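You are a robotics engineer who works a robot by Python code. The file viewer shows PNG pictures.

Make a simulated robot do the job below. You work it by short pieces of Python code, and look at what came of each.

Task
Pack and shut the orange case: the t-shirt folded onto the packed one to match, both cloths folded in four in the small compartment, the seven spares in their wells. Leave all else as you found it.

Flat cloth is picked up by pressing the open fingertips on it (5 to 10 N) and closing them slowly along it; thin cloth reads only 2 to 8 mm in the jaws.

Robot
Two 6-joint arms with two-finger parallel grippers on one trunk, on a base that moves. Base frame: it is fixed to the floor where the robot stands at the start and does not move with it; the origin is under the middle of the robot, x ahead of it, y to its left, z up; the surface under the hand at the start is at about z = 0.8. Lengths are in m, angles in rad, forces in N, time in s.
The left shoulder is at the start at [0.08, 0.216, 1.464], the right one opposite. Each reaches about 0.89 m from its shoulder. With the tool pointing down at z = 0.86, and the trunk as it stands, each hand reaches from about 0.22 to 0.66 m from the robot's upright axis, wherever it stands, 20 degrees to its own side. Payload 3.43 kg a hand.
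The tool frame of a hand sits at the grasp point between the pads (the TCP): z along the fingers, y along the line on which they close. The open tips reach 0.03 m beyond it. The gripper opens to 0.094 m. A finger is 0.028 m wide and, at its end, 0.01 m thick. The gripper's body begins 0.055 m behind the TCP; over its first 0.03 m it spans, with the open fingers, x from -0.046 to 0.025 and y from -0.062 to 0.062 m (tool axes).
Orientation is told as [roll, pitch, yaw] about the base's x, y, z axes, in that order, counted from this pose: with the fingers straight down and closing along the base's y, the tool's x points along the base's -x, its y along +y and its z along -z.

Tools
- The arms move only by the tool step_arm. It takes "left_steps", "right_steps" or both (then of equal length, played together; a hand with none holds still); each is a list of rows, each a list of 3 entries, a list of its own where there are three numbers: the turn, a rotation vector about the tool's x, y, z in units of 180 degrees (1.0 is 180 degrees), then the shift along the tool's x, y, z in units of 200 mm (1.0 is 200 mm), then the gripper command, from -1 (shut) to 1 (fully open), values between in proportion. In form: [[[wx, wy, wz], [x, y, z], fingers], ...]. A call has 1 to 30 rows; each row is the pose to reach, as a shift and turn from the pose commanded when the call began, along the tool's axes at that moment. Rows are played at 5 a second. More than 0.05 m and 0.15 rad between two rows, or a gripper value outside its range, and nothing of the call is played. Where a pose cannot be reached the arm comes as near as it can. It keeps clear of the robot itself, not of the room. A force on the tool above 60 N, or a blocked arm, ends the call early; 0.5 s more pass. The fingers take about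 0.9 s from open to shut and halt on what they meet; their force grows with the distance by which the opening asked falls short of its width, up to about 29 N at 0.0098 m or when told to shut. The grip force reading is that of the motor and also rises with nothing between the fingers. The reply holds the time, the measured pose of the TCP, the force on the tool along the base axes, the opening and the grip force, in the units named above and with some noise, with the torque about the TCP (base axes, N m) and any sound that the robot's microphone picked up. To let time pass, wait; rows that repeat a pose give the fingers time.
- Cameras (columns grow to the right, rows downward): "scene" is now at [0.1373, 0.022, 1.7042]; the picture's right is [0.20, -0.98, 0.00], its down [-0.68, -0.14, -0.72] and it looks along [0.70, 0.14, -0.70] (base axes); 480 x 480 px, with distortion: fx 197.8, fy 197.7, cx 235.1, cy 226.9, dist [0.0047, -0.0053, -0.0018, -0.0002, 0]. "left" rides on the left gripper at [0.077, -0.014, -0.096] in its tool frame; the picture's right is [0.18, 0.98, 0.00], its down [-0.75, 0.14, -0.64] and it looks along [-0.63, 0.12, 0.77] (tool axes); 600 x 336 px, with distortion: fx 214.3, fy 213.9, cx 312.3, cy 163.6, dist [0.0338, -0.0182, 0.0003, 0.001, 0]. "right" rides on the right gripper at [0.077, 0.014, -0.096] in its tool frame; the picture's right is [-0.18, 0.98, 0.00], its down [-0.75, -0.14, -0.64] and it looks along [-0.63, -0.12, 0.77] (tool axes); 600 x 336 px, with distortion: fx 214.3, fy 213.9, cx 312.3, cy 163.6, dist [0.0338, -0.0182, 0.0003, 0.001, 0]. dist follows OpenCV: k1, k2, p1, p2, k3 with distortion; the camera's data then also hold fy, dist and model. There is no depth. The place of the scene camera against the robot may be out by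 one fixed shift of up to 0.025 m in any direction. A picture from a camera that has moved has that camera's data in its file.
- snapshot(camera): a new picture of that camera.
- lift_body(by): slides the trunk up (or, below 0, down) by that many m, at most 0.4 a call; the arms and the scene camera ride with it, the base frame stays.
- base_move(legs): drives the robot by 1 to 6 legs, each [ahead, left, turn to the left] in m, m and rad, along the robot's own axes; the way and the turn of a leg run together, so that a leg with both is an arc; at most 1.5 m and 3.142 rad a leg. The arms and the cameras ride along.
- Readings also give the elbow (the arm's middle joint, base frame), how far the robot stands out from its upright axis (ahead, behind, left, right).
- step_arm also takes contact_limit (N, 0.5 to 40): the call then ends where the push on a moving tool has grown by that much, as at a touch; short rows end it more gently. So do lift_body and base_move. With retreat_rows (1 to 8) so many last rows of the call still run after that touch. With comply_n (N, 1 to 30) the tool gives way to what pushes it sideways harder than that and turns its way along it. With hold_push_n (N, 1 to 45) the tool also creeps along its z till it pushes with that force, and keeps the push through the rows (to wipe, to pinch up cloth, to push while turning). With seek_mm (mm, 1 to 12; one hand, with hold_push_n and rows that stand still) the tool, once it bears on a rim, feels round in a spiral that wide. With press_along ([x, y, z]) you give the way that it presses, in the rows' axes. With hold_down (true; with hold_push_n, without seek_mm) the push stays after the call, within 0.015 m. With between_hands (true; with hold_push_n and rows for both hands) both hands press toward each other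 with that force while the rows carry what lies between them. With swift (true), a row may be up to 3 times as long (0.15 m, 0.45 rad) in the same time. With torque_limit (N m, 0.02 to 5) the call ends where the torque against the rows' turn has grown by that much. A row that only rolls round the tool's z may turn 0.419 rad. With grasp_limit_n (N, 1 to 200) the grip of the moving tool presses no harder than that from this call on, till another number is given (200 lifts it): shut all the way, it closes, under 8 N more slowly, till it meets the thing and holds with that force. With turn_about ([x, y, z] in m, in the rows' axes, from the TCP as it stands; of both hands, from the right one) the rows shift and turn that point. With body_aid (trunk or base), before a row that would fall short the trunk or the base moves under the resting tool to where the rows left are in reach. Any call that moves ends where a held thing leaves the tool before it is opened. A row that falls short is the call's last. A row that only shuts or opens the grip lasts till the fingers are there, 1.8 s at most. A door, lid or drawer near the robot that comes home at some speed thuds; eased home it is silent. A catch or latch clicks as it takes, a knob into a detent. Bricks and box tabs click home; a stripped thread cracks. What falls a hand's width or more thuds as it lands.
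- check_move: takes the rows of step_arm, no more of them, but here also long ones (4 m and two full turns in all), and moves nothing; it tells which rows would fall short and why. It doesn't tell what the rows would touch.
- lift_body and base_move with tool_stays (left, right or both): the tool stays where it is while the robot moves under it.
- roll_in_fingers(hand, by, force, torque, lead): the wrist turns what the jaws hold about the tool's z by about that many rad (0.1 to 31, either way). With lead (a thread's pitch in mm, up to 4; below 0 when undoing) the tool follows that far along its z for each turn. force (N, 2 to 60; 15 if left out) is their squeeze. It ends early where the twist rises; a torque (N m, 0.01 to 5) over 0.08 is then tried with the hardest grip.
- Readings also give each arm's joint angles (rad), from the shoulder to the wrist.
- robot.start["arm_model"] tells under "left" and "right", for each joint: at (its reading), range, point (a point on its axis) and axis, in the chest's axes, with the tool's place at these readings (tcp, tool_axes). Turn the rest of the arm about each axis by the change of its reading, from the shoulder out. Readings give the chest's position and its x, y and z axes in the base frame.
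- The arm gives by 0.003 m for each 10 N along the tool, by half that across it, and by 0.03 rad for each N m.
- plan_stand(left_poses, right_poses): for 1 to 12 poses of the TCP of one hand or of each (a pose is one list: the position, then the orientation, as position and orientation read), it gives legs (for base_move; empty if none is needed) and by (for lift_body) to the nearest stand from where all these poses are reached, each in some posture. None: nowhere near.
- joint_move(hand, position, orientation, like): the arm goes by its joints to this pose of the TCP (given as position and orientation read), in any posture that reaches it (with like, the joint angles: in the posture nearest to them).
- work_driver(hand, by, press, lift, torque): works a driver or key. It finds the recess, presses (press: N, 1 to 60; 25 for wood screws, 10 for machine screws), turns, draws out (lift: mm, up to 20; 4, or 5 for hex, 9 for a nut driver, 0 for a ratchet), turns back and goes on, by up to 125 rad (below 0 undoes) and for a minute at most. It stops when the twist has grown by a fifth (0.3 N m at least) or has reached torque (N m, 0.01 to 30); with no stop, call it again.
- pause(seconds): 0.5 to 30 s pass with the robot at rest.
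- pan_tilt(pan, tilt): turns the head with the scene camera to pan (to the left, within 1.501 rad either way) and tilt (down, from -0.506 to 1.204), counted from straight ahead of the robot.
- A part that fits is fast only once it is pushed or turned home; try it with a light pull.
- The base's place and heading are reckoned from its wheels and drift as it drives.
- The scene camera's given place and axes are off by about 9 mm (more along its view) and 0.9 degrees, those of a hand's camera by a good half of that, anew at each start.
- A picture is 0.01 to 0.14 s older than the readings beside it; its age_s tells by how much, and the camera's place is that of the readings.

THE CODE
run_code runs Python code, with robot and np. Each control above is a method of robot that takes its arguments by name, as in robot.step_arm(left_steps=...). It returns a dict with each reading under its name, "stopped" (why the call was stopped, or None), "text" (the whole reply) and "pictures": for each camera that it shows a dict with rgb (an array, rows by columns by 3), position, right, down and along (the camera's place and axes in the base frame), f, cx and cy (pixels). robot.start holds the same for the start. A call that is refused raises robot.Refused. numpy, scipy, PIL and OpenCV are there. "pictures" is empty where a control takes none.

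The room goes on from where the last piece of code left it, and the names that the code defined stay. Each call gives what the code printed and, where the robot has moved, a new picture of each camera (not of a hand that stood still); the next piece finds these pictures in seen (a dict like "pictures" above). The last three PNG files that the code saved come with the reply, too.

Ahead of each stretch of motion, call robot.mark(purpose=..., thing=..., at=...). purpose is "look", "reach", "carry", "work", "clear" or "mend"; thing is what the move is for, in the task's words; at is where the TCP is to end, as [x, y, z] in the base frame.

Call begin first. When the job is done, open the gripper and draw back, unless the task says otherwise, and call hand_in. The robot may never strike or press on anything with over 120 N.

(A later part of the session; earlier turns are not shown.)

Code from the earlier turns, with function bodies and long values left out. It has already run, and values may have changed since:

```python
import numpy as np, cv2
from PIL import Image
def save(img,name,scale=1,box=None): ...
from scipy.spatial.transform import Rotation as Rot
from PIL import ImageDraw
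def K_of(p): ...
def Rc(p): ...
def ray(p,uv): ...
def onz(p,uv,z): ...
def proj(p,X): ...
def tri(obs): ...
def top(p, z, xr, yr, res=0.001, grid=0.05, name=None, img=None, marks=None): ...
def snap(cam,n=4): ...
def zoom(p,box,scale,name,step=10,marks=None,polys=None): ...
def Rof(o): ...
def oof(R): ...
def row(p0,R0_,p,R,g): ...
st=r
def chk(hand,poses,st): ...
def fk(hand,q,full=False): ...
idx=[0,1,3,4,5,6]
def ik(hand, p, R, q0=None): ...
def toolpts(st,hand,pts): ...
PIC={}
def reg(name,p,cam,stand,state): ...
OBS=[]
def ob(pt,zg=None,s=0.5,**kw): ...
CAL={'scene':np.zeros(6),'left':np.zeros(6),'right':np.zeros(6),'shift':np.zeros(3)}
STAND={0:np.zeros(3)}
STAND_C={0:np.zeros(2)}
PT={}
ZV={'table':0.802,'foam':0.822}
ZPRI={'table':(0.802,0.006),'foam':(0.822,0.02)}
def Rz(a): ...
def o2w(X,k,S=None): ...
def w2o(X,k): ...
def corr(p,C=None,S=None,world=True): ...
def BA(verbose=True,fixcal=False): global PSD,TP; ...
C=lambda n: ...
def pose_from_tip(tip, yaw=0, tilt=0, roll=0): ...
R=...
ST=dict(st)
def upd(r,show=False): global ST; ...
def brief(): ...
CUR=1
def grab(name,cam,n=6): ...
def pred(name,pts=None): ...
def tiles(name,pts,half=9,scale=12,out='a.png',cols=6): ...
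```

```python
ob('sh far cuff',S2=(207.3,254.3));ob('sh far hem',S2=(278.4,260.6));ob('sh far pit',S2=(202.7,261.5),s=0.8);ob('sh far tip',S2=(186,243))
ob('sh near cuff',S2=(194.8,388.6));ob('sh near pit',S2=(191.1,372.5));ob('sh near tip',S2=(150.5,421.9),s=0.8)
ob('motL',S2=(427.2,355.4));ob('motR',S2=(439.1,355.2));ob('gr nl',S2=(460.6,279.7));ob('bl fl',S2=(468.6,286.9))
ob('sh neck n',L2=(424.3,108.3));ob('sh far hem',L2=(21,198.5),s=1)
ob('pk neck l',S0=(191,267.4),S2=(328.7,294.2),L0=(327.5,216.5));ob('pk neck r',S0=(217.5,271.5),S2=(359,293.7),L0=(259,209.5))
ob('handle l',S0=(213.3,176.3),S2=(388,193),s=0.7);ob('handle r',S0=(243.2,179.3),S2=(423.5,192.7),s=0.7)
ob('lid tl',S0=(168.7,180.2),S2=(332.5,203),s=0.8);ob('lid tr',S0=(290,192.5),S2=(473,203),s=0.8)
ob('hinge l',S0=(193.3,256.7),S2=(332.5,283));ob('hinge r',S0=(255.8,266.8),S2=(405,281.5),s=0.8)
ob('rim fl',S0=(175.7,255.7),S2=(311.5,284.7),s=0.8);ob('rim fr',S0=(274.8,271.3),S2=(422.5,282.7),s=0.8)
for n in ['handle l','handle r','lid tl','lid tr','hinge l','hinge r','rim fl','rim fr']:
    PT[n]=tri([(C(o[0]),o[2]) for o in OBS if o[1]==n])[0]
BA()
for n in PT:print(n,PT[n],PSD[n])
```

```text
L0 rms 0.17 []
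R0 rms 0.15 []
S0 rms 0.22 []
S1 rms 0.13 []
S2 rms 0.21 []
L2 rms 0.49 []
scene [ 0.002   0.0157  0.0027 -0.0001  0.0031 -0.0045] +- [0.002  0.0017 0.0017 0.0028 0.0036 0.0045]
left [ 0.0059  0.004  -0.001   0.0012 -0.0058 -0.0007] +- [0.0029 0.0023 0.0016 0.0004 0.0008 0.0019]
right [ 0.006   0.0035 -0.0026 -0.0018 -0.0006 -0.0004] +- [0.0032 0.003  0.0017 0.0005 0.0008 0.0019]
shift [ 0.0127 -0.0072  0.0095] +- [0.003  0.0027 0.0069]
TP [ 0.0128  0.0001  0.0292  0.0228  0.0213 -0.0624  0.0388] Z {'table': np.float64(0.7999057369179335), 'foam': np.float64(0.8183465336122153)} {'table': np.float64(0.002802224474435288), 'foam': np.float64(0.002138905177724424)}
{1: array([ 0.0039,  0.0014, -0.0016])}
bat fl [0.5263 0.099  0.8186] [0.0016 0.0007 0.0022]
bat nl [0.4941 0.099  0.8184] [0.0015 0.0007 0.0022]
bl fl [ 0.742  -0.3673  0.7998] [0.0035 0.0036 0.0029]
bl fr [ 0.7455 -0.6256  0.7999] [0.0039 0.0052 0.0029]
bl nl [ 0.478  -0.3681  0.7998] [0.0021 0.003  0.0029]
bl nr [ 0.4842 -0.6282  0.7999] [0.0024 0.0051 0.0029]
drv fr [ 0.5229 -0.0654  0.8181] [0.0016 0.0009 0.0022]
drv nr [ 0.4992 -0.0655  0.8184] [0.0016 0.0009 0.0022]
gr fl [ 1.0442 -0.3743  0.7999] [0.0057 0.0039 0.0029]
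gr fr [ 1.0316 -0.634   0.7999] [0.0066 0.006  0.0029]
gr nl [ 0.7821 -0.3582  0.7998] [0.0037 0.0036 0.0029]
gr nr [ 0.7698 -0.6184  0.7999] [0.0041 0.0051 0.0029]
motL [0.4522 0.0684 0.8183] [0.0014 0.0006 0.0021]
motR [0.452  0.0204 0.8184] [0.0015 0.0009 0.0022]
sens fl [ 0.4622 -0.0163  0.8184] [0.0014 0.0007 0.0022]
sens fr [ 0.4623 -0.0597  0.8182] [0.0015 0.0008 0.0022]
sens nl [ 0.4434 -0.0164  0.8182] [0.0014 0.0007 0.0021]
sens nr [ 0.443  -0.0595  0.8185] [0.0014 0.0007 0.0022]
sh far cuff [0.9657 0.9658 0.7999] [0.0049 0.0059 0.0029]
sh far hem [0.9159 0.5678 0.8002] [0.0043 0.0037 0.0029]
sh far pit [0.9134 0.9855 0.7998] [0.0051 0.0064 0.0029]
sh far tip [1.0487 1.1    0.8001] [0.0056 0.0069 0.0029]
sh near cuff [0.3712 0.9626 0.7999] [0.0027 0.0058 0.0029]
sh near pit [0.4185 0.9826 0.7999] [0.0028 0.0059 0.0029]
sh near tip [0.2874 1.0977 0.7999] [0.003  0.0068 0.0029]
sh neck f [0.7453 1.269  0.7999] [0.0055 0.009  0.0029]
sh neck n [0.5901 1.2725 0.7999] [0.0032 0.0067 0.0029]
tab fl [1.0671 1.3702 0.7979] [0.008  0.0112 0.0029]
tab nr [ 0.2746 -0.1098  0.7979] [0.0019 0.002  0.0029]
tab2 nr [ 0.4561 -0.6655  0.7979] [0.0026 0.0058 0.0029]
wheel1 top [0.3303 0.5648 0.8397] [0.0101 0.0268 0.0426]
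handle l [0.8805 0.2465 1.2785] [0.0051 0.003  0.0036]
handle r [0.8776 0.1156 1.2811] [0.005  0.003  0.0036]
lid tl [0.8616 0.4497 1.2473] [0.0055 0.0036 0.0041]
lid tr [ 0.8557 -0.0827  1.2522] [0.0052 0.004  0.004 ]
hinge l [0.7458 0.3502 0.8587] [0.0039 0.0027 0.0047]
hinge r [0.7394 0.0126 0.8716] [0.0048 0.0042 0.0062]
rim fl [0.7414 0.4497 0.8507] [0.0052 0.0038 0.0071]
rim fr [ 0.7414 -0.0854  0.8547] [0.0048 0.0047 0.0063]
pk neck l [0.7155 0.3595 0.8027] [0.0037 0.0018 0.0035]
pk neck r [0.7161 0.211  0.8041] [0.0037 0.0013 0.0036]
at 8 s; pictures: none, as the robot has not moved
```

```python
from scipy.spatial.transform import Slerp
from scipy.interpolate import PchipInterpolator
GR={'left':0.094,'right':0.094}
def g2c(w): return float(np.clip(w/0.094*2-1,-1,1))
def cur(h):
    return o2w(ST[h+'_position'],CUR),Rz(STAND[CUR][2])@Rof(ST[h+'_orientation'])
def mkrows(h,poses):
    p0,R0_=cur(h);return [row(p0,R0_,p,R,g2c(g)) for p,R,g in poses]
def play(left=None,right=None,check=True,**kw):
    # dense lists of (p,R,gap) in world frame
    n=len(left or right);r=None
    for i in range(0,n,30):
        a={}
        if left: a['left_steps']=mkrows('left',left[i:i+30])
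        if right: a['right_steps']=mkrows('right',right[i:i+30])
        if check:
            t=robot.check_move(**a)['text']
            if 'every row is in reach' not in t: print('NOT PLAYED:',t);return None
        r=upd(robot.step_arm(**a,**kw))
        for h,l in(('left',left),('right',right)):
            if l: GR[h]=l[min(i+29,n-1)][2]
        if r['stopped']: break
    return r
def curve(h,wps,start=None):
    # smooth curve through waypoints (p,R,gap); returns f(s), cost length
    p0,R0_=cur(h);W=[start or (p0,R0_,GR[h])]+[(np.array(p,float),R,g) for p,R,g in wps]
    d=[max(np.linalg.norm(b[0]-a[0]),Rot.from_matrix(a[1].T@b[1]).magnitude()*0.3,1e-3) for a,b in zip(W,W[1:])]
    s=np.r_[0,np.cumsum(d)];L=s[-1];s/=L
    P=PchipInterpolator(s,np.array([w[0] for w in W])) if len(W)>2 else (lambda t:W[0][0]+(W[1][0]-W[0][0])*t)
    SL=Slerp(s,Rot.from_matrix([w[1] for w in W]))
    return (lambda t:(np.array(P(t)),SL(t).as_matrix(),float(np.interp(t,s,[w[2] for w in W])))),L
def ease(n,a=0.25):
    t=np.linspace(0,1,2001);v=np.minimum(np.minimum(t/a+.15,(1-t)/a+.1),1);c=np.cumsum(v);c=(c-c[0])/(c[-1]-c[0])
    return np.interp(np.arange(1,n+1)/n,t,c)
def dense(left=None,right=None,v=0.16,nmin=3,starts={}):
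    cs={h:curve(h,w,starts.get(h)) for h,w in(('left',left),('right',right)) if w}
    n=max(nmin,int(np.ceil(max(c[1] for c in cs.values())/(v*0.2)*1.1)))
    while True:
        out={h:[c[0](t) for t in np.r_[0,ease(n)]] for h,c in cs.items()}
        if all(np.linalg.norm(b[0]-a[0])<0.047 and Rot.from_matrix(a[1].T@b[1]).magnitude()<0.142 for l in out.values() for a,b in zip(l,l[1:])):break
        n+=1
    return {h:l[1:] for h,l in out.items()}
def move(left=None,right=None,v=0.16,nmin=3,**kw):
    return play(**dense(left,right,v,nmin),**kw)
def chestw():
    return o2w(ST['chest position'],CUR),Rz(STAND[CUR][2]+ST['robot x, y, heading'][2])
def ikw(h,p,R,dz=0,q0=None):
    c,Rb=chestw();c=c+[0,0,dz];q,e=ik(h,Rb.T@(p-c),Rb.T@R,q0 if q0 is not None else ST[h+'_joint angles']);el=Rb@fk(h,q,True)[2][3]+c
    return 'e %.3f q %s elbow %s'%(e,np.round(q[idx],2),np.round(el,3))
TZ=0.799
pL,RL=pose_from_tip((0.972,1.045,TZ+0.025),0,0.6);pR,RR=pose_from_tip((0.898,0.603,TZ+0.025),0,0.25)
for hh in (0.19,0.21):
  print(ikw('left',pL-[0,0,.025],RL,-hh),ikw('right',pR-[0,0,.025],RR,-hh))
  print(ikw('left',*pose_from_tip((0.638,1.045,TZ+0.01),0,0.6),-hh),ikw('right',*pose_from_tip((0.712,0.626,TZ+0.01),0,0.55),-hh))
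H=0.21
robot.mark(purpose="reach",thing="t-shirt, far sleeve and hem corner",at=[float(a) for a in w2o(pL,CUR)])
r=move(left=[(pL+[0,0,H],RL,0.05)],right=[(pR+[0,0,H],RR,0.05)],v=0.2)
brief()
```

```text
e 0.000 q [-0.    0.98  0.38 -0.01 -0.76  0.01] elbow [0.547 1.048 1.102] e 0.000 q [ 0.02  0.94  0.56  0.01 -1.25 -0.03] elbow [0.538 0.611 1.09 ]
e 0.000 q [-0.01 -0.14  2.14 -0.01 -1.4   0.02] elbow [0.211 1.051 0.91 ] e 0.000 q [-0.02  0.1   1.9  -0.01 -1.45  0.02] elbow [0.295 0.621 0.917]
e 0.000 q [-0.    0.92  0.56 -0.01 -0.88  0.01] elbow [0.536 1.048 1.064] e 0.000 q [ 0.02  0.92  0.66  0.01 -1.33 -0.03] elbow [0.534 0.611 1.063]
e 0.000 q [-0.01 -0.12  2.19 -0.01 -1.47  0.02] elbow [0.219 1.051 0.89 ] e 0.000 q [-0.02  0.11  1.95 -0.01 -1.51  0.02] elbow [0.302 0.621 0.899]
left [0.9616 1.0464 1.0651] [ 0.    -0.6   -0.002] F [0.7, 0.0, 0.6] gap 0.0514 0.1 el [0.527, 1.049, 1.266]
right [0.8989 0.6045 1.0663] [ 0.    -0.246 -0.002] F [1.1, -0.7, 0.2] gap 0.051 0.1 el [0.529, 0.613, 1.271]
t 10.9 base [0.1425, 0.8321, -0.003] chest [0.1415, 0.8363, 1.4641]
at 11 s; pictures: scene, right, left
```

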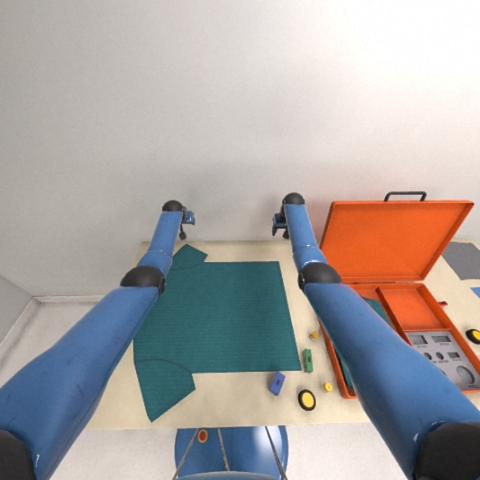

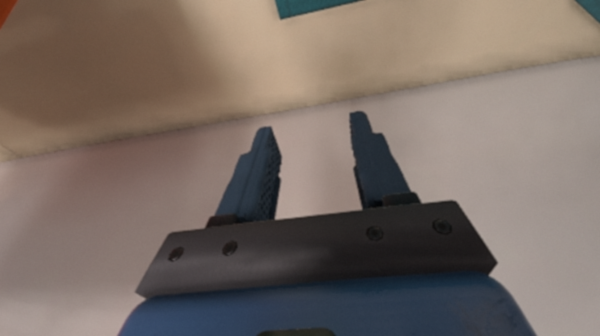

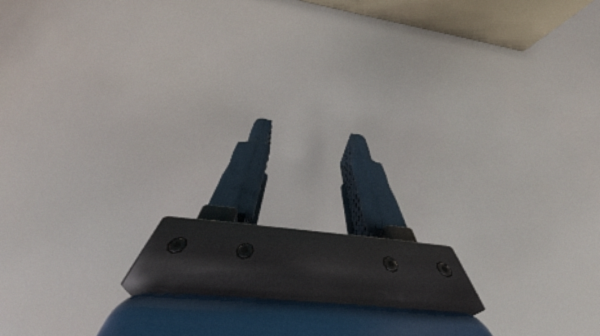

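```python
grab('S3','scene',8);grab('R3','right');grab('L3','left')
r=upd(robot.lift_body(by=-0.205));brief()
grab('S4','scene');grab('R4','right');grab('L4','left')
def tipw(h):
    p,R=cur(h);return p+0.0295*R[:,2]+0.012*np.clip(-R[2,0]/0.1,-1,1)*R[:,0]
print(tipw('left'),tipw('right'))
zoom(PIC['R4'],(150,0,500,250),3,'a.png',marks=list(pred('R4',['sh far hem','sh far cuff']).values()))
zoom(PIC['L4'],(150,0,500,250),3,'b.png',marks=list(pred('L4',['sh far tip','sh far cuff','sh far pit']).values()))
top(C('S3'),0.8,(0.2,1.15),(0.3,1.45),0.001,0.05,'c.png',marks=[PT[n] for n in PT if n[:2]=='sh'])
```

```text
left [0.9613 1.0461 0.8602] [ 0.    -0.6   -0.002] F [0.5, 0.2, -0.3] gap 0.0514 0.0 el [0.527, 1.049, 1.06]
right [0.8992 0.6044 0.8622] [ 0.    -0.248 -0.002] F [0.4, -0.2, 0.1] gap 0.051 0.1 el [0.529, 0.613, 1.066]
t 13.8 base [0.1426, 0.8321, -0.003] chest [0.1411, 0.8362, 1.2589]
[0.9723 1.0462 0.8291] [0.8983 0.6047 0.8307]
at 14 s; pictures: scene, right, left, a.png, b.png, c.png
```

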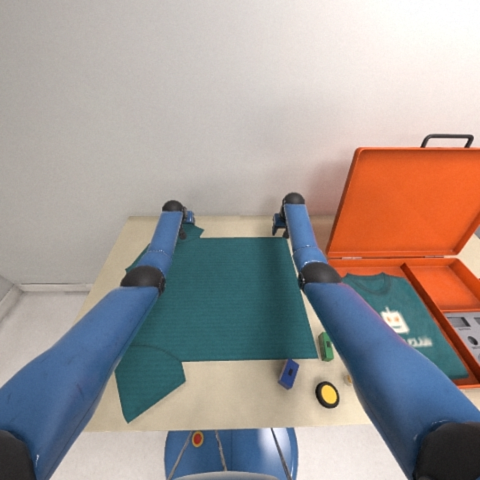

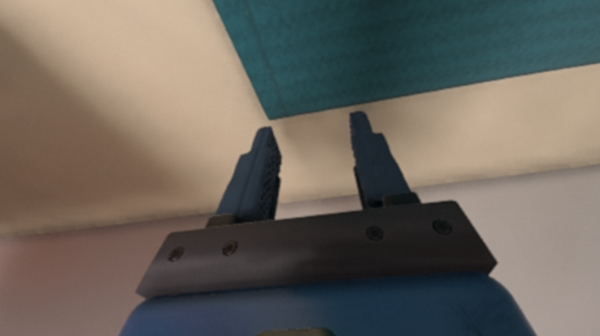

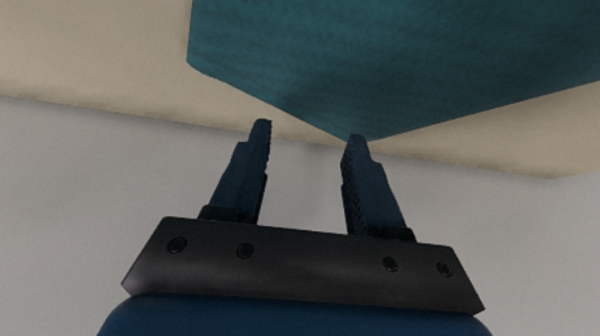

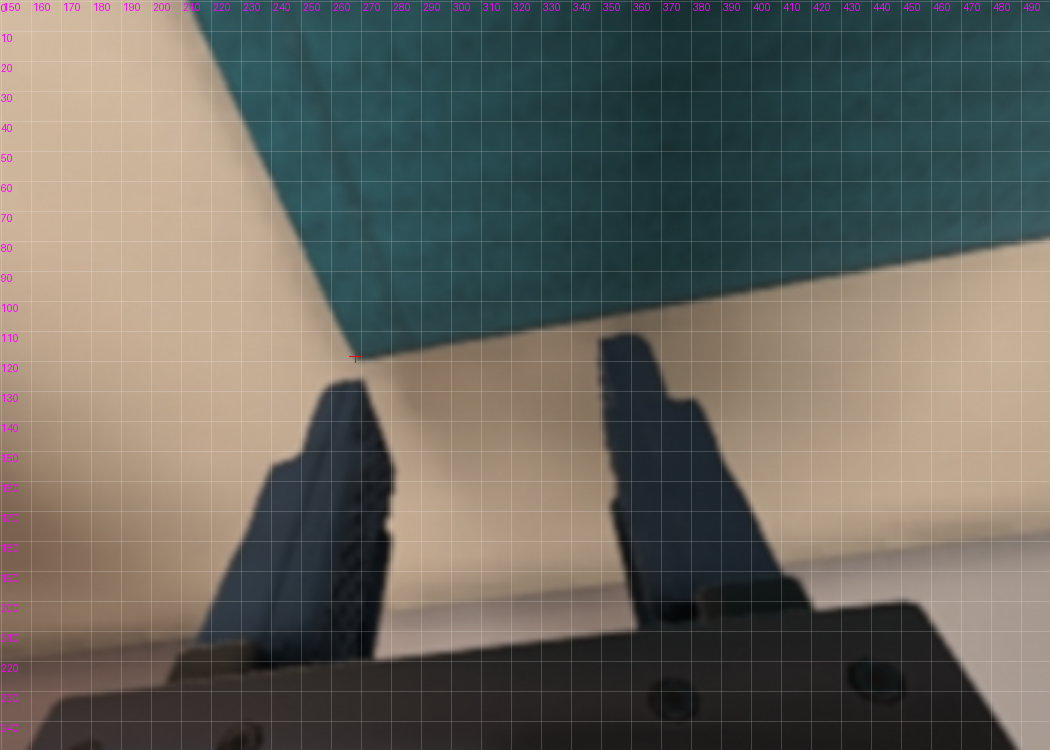

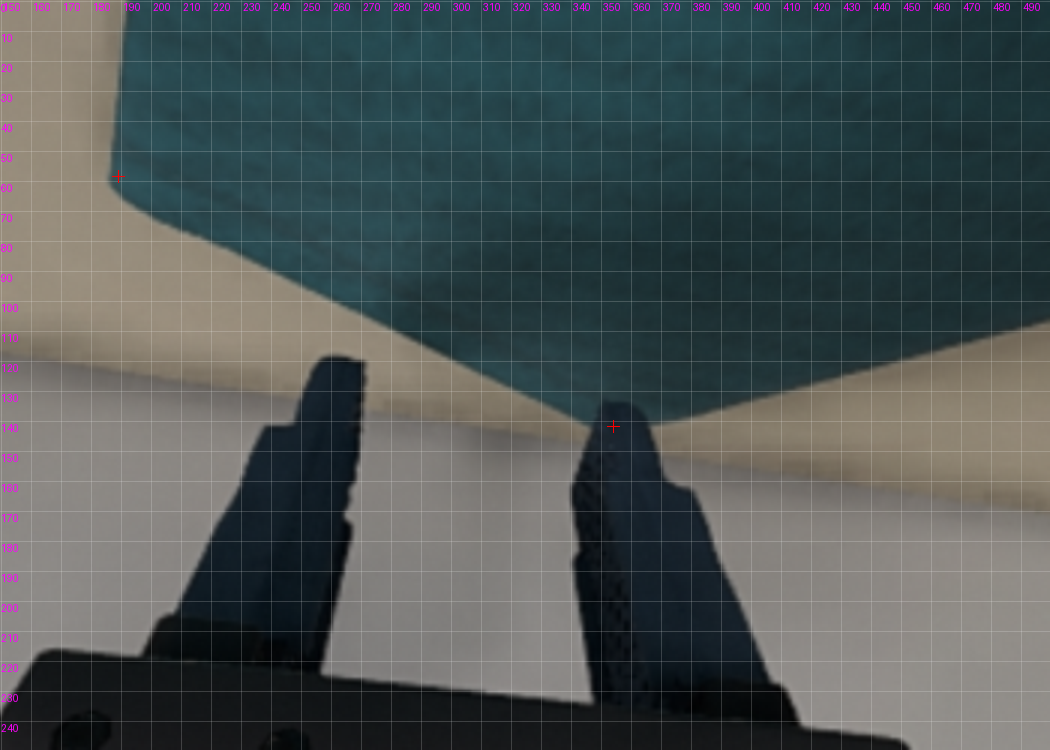

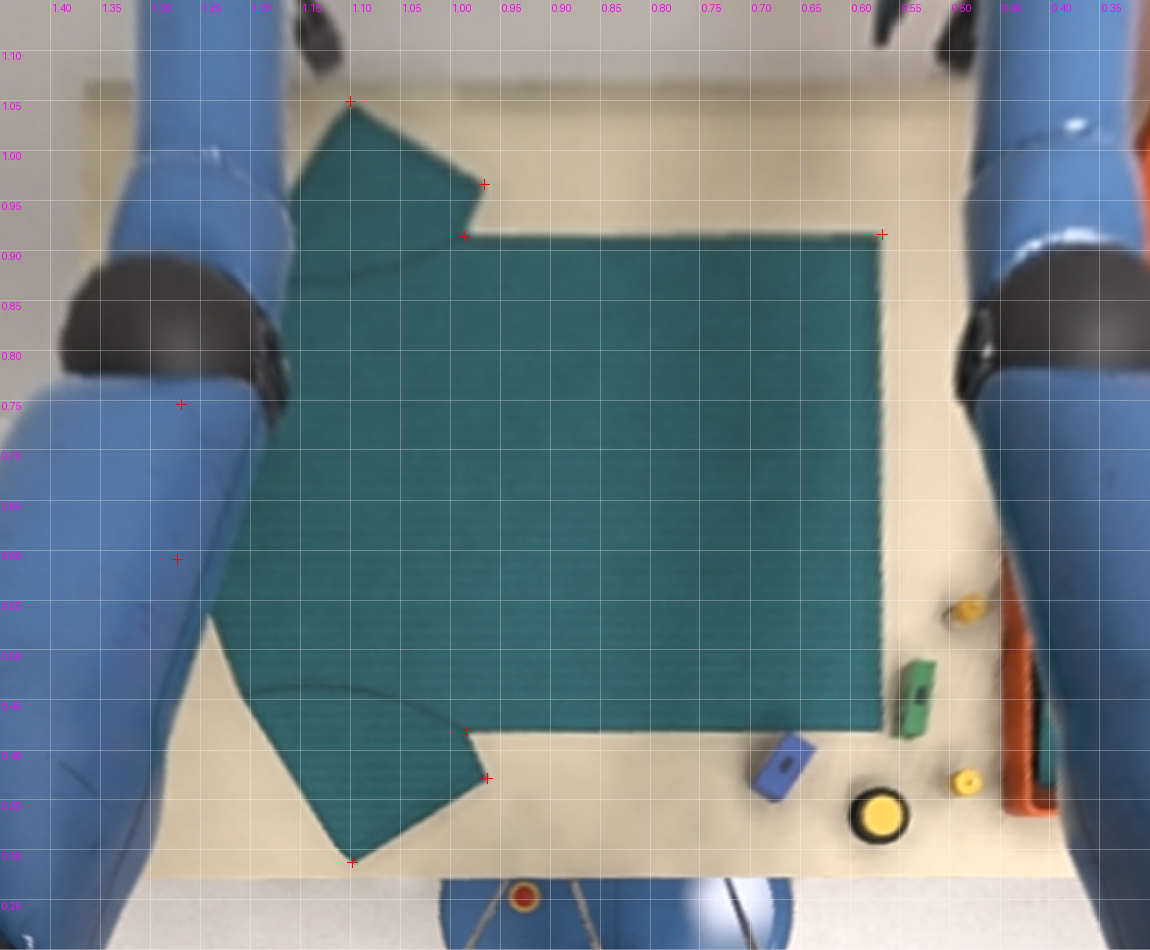

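```python
ob('sh far hem',R4=(268.7,119.6),s=0.6)
pL,RL=pose_from_tip((0.974,1.045,0.805),0,0.6);pR,RR=pose_from_tip((0.898,0.607,0.805),0,0.25)
robot.mark(purpose="reach",thing="t-shirt, far sleeve and hem corner",at=[float(a) for a in w2o(pL-[0,0,0.005],CUR)])
r=move(left=[(pL,RL,0.05)],right=[(pR,RR,0.05)],v=0.05,nmin=3);brief()
def still(h,n,g=None): 
    p,R=cur(h);return [(p,R,GR[h] if g is None else g)]*n
pa=[float(a) for a in Rof([0,-0.42,0]).T@np.array([0,0,-1.])]
r=play(left=still('left',6),right=still('right',6),hold_push_n=7,press_along=pa)
print(r['text']);print(tipw('left'),tipw('right'))
```

```text
left [0.9625 1.0454 0.8356] [ 0.    -0.599  0.007] F [0.3, 0.4, 0.2] gap 0.0504 0.0 el [0.534, 1.048, 1.071]
right [0.8988 0.6069 0.8358] [-0.002 -0.255  0.007] F [-0.1, -0.2, 2.5] gap 0.05 0.3 el [0.529, 0.614, 1.065]
t 15.5 base [0.1426, 0.8321, -0.003] chest [0.1412, 0.8363, 1.2588]
clock: 16.9
left_position: [0.9638, 1.0453, 0.8345]
left_orientation: [0.0, -0.606, 0.007]
left_ft_force: [-0.1, -0.3, 7.5]
left_mean force: [-0.22, 0.12, 5.14]
left_moment: [-0.09, 0.27, 0.09]
left_finger_gap: 0.0504
left_gripper_force: 0.0
left_joint angles: [-0.009, 0.949, 0.0, 0.497, -0.014, -0.843, 0.024]
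left_elbow: [0.538, 1.048, 1.078]
right_position: [0.8976, 0.6069, 0.8353]
right_orientation: [-0.002, -0.26, 0.009]
right_ft_force: [2.1, -0.4, 6.4]
right_mean force: [1.37, -0.28, 5.22]
right_moment: [0.1, 0.09, 0.1]
right_finger_gap: 0.05
right_gripper_force: 0.4
right_joint angles: [0.017, 0.906, 0.0, 0.681, 0.005, -1.328, -0.03]
right_elbow: [0.528, 0.614, 1.064]
left joints allow a turn about the tool's z of: [2.967, -2.967]
right joints allow a turn about the tool's z of: [2.967, -2.967]
trunk travel left (down, up): [-0.591, 0.249]
robot x, y, heading: [0.1426, 0.8321, -0.003]
stands out: [0.85, 0.36, 0.33, 0.33]
chest position: [0.1393, 0.8363, 1.2589]
chest axes: [[1.0, -0.0034, 0.0016], [0.0034, 1.0, -0.0001], [-0.0016, 0.0001, 1.0]]
head pan, tilt: [0.0, 0.799]
[0.9749 1.0455 0.8034] [0.8971 0.607  0.8037]
at 17 s; pictures: scene, right, left
```

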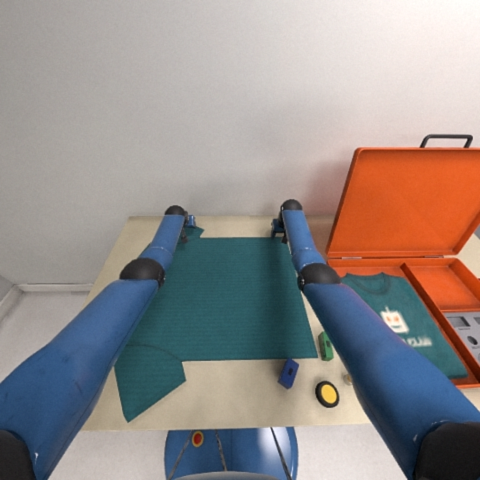

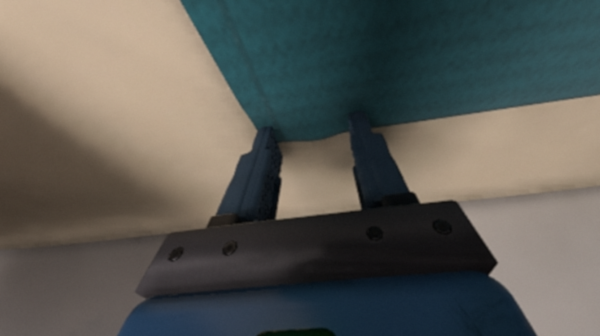

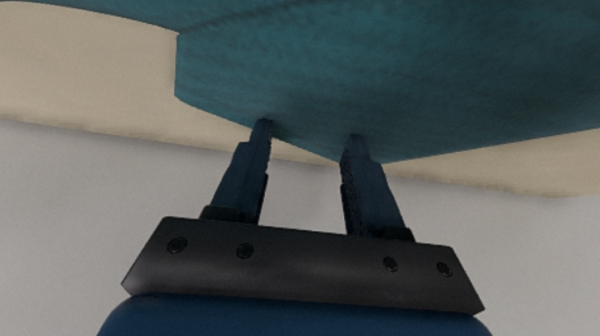

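```python
def closing(h,n=9,shift=(0,0,0),hold=2):
    p,R=cur(h);g0=GR[h]
    return [(p+np.array(shift)*min(1,(i+1)/n),R,g0*max(0,1-(i+1)/n)) for i in range(n+hold)]
robot.mark(purpose="work",thing="t-shirt, pinch far sleeve and hem corner",at=[float(a) for a in ST['left_position']])
r=play(left=closing('left'),right=closing('right',shift=(0,0.015,0)),hold_push_n=7,press_along=pa)
brief();print(tipw('left'),tipw('right'))
save(r['pictures']['right']['rgb'] if 'right' in r['pictures'] else snap('right',1)['rgb'],'a.png',3,(150,0,500,250))
save(snap('left',2)['rgb'],'b.png',3,(150,0,500,250))
```

```text
left [0.9645 1.0446 0.8345] [ 0.003 -0.613  0.003] F [0.6, 0.2, 6.9] gap 0.0034 29.1 el [0.538, 1.048, 1.078]
right [0.8968 0.6209 0.8353] [-0.002 -0.258  0.007] F [0.6, -1.8, 6.6] gap 0.0036 29.4 el [0.528, 0.621, 1.063]
t 19.3 base [0.1426, 0.8321, -0.003] chest [0.1392, 0.8359, 1.2588]
[0.9759 1.0448 0.8035] [0.8963 0.6211 0.8037]
at 19 s; pictures: scene, right, left, a.png, b.png
```

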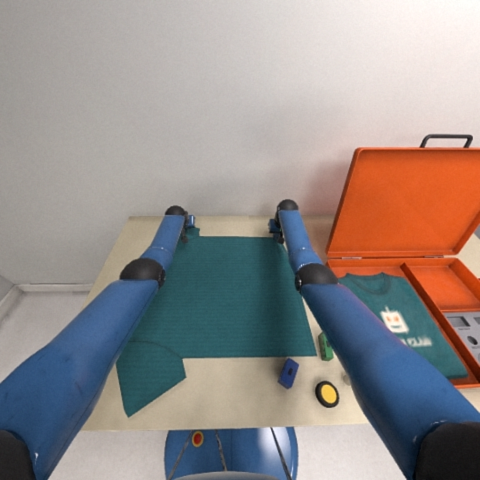

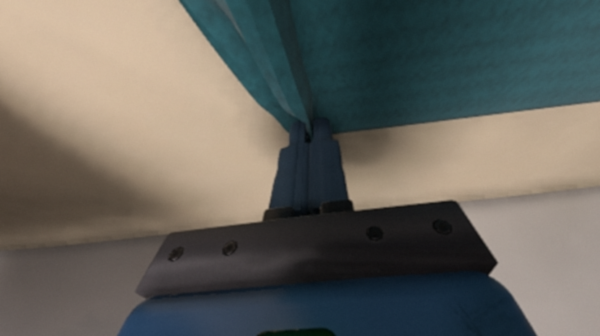

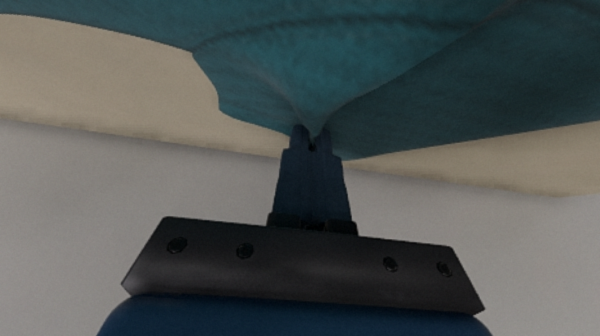

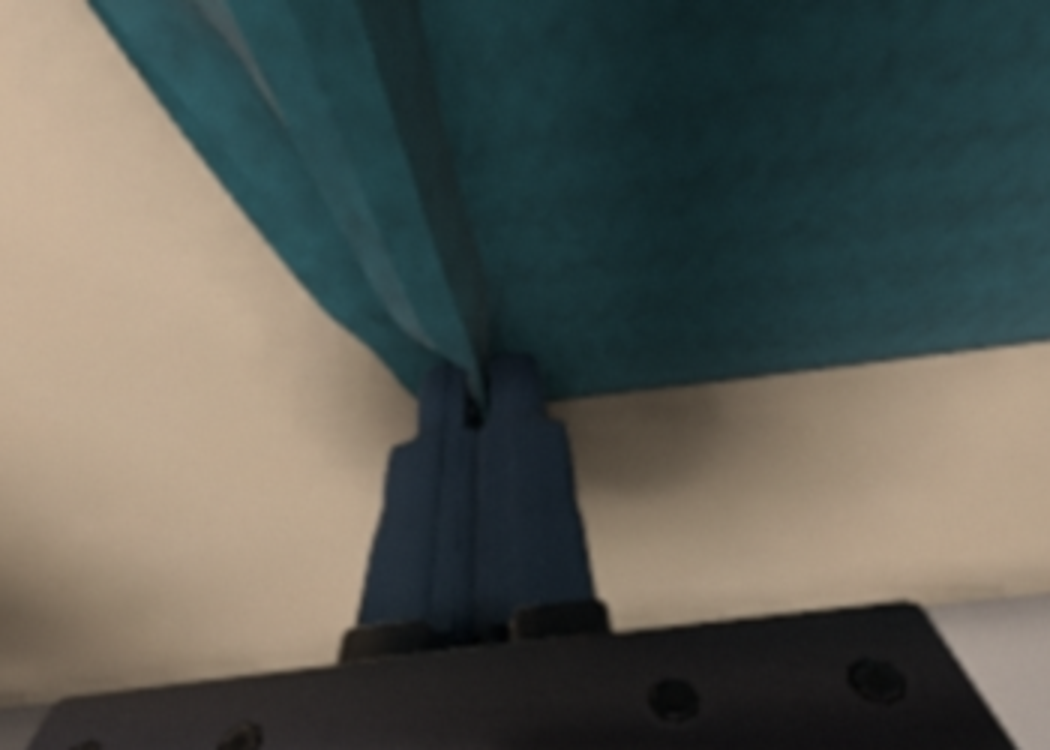

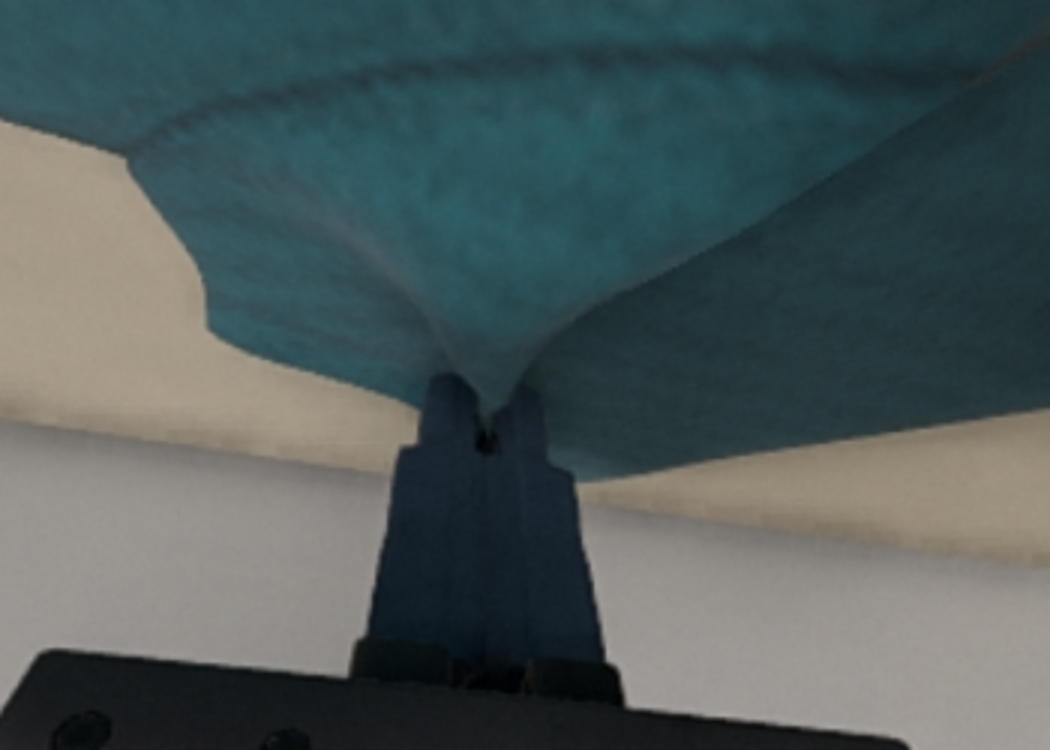

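```python
ZV['table']=0.8015;ZPRI['table']=(0.8015,0.001);BA(False)
grab('S5','scene')
shp=[PT[n] for n in PT if n[:2]=='sh']
top(C('S5'),0.802,(0.2,1.15),(0.3,1.45),0.001,0.05,'c.png',marks=shp)
print(CAL,STAND,ZV)
```

```text
{'scene': array([ 0.0024,  0.0156,  0.0027, -0.0004,  0.003 , -0.0052]), 'left': array([ 0.0049,  0.004 , -0.0013,  0.0013, -0.0058, -0.0014]), 'right': array([ 0.0049,  0.0035, -0.0026, -0.0018, -0.0006, -0.0011]), 'shift': array([ 0.0129, -0.0074,  0.0094])} {0: array([0., 0., 0.]), 1: array([ 0.0037,  0.001 , -0.0017])} {'table': np.float64(0.8013189436839102), 'foam': np.float64(0.819090604726169)}
at 19 s; pictures: c.png
```

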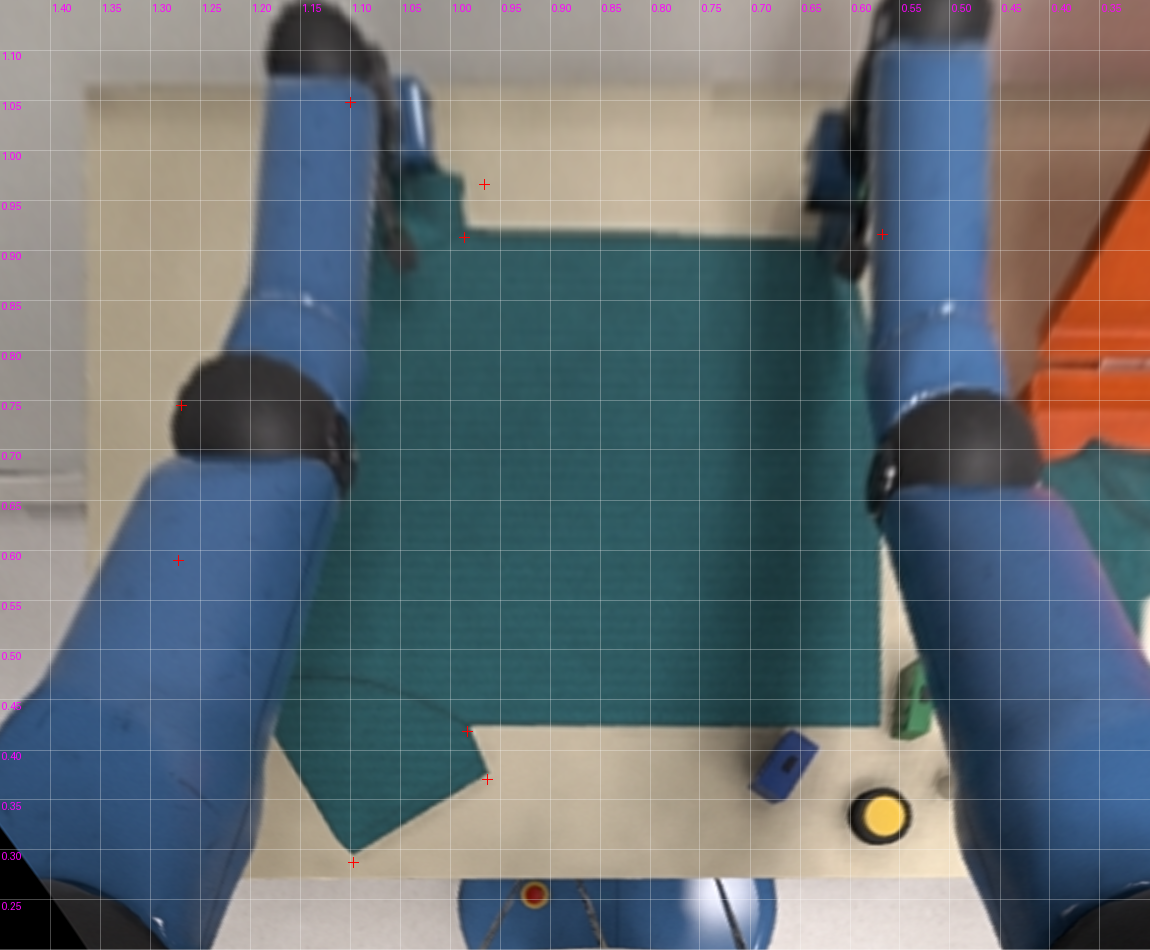

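```python
def arc(h,end,height,tilt0,tilt1,yaw0=0,yaw1=None,n=8,g=0):
    s=tipw(h);end=np.array(end,float);yaw1=yaw0 if yaw1 is None else yaw1;W=[]
    for i in range(1,n+1):
        ph=np.pi*i/n;u=(1-np.cos(ph))/2
        u=0.75*u+0.25*i/n
        t=s+(end-s)*u;t[2]+=height*np.sin(ph)
        W.append((*pose_from_tip(t,yaw0+(yaw1-yaw0)*i/n,tilt0+(tilt1-tilt0)*i/n),g))
    return W
WL=arc('left',(0.650,1.045,0.818),0.125,0.6,0.6);WR=arc('right',(0.725,0.616,0.818),0.065,0.25,0.5)
for h,W in(('left',WL),('right',WR)):
    for w in W: print(h,w[0],ikw(h,w[0],w[1]))
robot.mark(purpose="work",thing="t-shirt, fold the far side in",at=[float(a) for a in w2o(WL[-1][0],CUR)])
r=move(left=WL,right=WR,v=0.13);brief()
grab('S6','scene')
top(C('S6'),0.802,(0.2,1.15),(0.3,1.45),0.001,0.05,'c.png',marks=shp)
```

```text
left [0.9494 1.0444 0.8833] e 0.000 q [-0.01  0.82  0.91 -0.01 -1.13  0.01] elbow [0.514 1.048 1.039]
left [0.9128 1.0444 0.9255] e 0.000 q [-0.01  0.71  1.24 -0.01 -1.36  0.01] elbow [0.489 1.049 1.009]
left [0.863  1.0446 0.9548] e 0.000 q [-0.01  0.61  1.54 -0.01 -1.55  0.01] elbow [0.461 1.049 0.982]
left [0.8061 1.0447 0.9669] e 0.000 q [-0.01  0.49  1.8  -0.01 -1.68  0.01] elbow [0.426 1.049 0.956]
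left [0.7492 1.0448 0.9599] e 0.000 q [-0.01  0.35  2.01 -0.01 -1.75  0.01] elbow [0.382 1.049 0.931]
left [0.6994 1.0449 0.935 ] e 0.000 q [-0.02  0.19  2.15 -0.01 -1.74  0.01] elbow [0.329 1.05  0.91 ]
left [0.6627 1.045  0.8961] e 0.000 q [-0.02  0.04  2.2  -0.01 -1.64  0.02] elbow [0.274 1.051 0.898]
left [0.6432 1.045  0.8491] e 0.000 q [-0.02 -0.08  2.16 -0.01 -1.48  0.02] elbow [0.233 1.052 0.895]
right [0.8891 0.6203 0.8611] e 0.000 q [-0.    0.82  0.92  0.   -1.46 -0.  ] elbow [0.513 0.621 1.04 ]
right [0.8689 0.6198 0.8839] e 0.000 q [-0.    0.74  1.15  0.   -1.57 -0.  ] elbow [0.493 0.62  1.015]
right [0.8418 0.6191 0.9002] e 0.000 q [-0.    0.65  1.36  0.   -1.67 -0.  ] elbow [0.469 0.62  0.992]
right [0.8109 0.6183 0.9077] e 0.000 q [ 0.    0.55  1.55  0.   -1.73 -0.  ] elbow [0.443 0.62  0.97 ]
right [0.78   0.6175 0.9052] e 0.000 q [ 0.    0.45  1.7   0.   -1.75 -0.01] elbow [0.414 0.619 0.949]
right [0.7528 0.6168 0.8933] e 0.000 q [ 0.    0.35  1.81  0.   -1.73 -0.01] elbow [0.382 0.619 0.932]
right [0.7326 0.6163 0.8738] e 0.000 q [ 0.01  0.26  1.87  0.   -1.66 -0.01] elbow [0.352 0.619 0.919]
right [0.7214 0.616  0.8496] e 0.000 q [ 0.01  0.19  1.88  0.01 -1.57 -0.01] elbow [0.327 0.62  0.91 ]
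left [0.6389 1.0457 0.8471] [-0.009 -0.59   0.009] F [0.2, -0.6, -0.9] gap 0.0034 29.0 el [0.229, 1.051, 0.895]
right [0.7189 0.6175 0.8463] [-0.002 -0.49   0.003] F [1.0, -0.1, 0.7] gap 0.0035 29.5 el [0.325, 0.62, 0.91]
t 23.7 base [0.1426, 0.8321, -0.003] chest [0.1412, 0.8363, 1.2588]
at 24 s; pictures: scene, right, left, c.png
```

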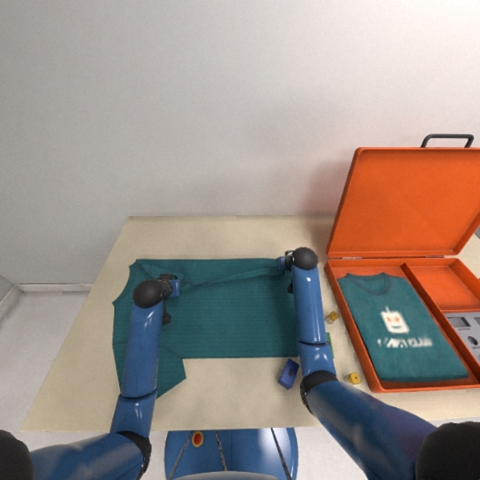

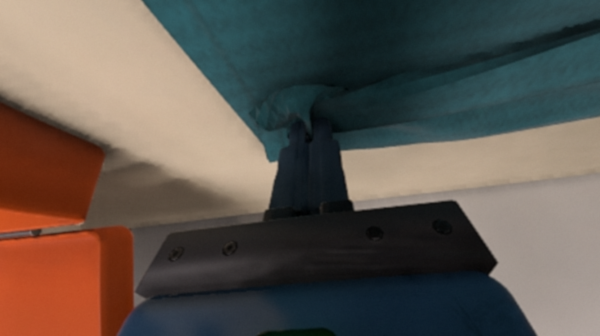

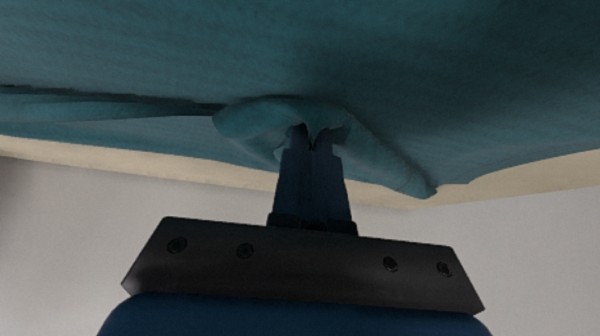

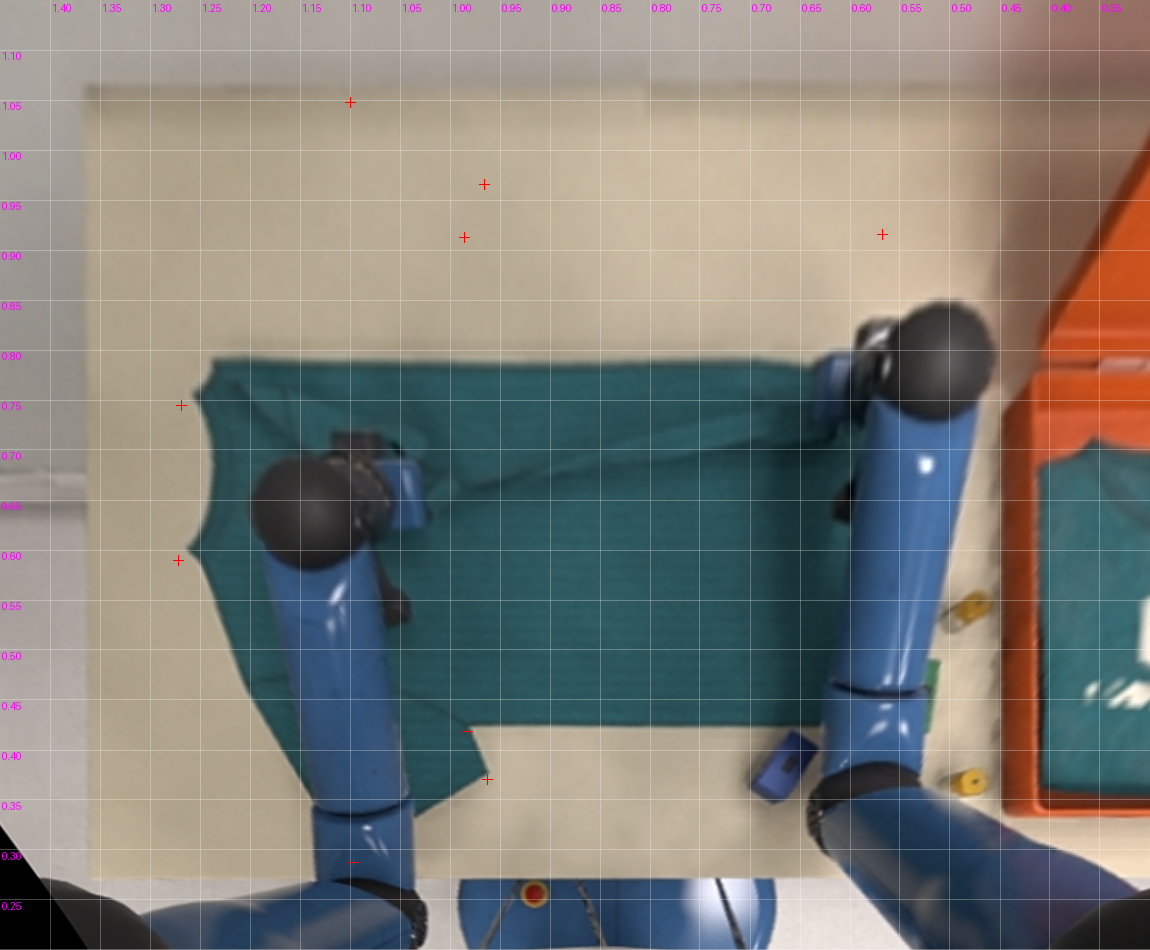

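```python
grab('L6','left');grab('R6','right')
def enh(img,g=0.6):
    a=img.astype(float)/255;return np.clip(a**g*255*1.1,0,255).astype(np.uint8)
def loc(img,clip=3):
    lab=cv2.cvtColor(img,cv2.COLOR_RGB2LAB);lab[...,0]=cv2.createCLAHE(clip,(4,4)).apply(lab[...,0]);return cv2.cvtColor(lab,cv2.COLOR_LAB2RGB)
save(enh(PIC['L6']['rgb']),'a.png',2.3);save(enh(PIC['R6']['rgb']),'b.png',2.3)
save(enh(PIC['S6']['rgb']),'c.png',5,(90,230,350,400))
```

```text
at 24 s; pictures: a.png, b.png, c.png
```

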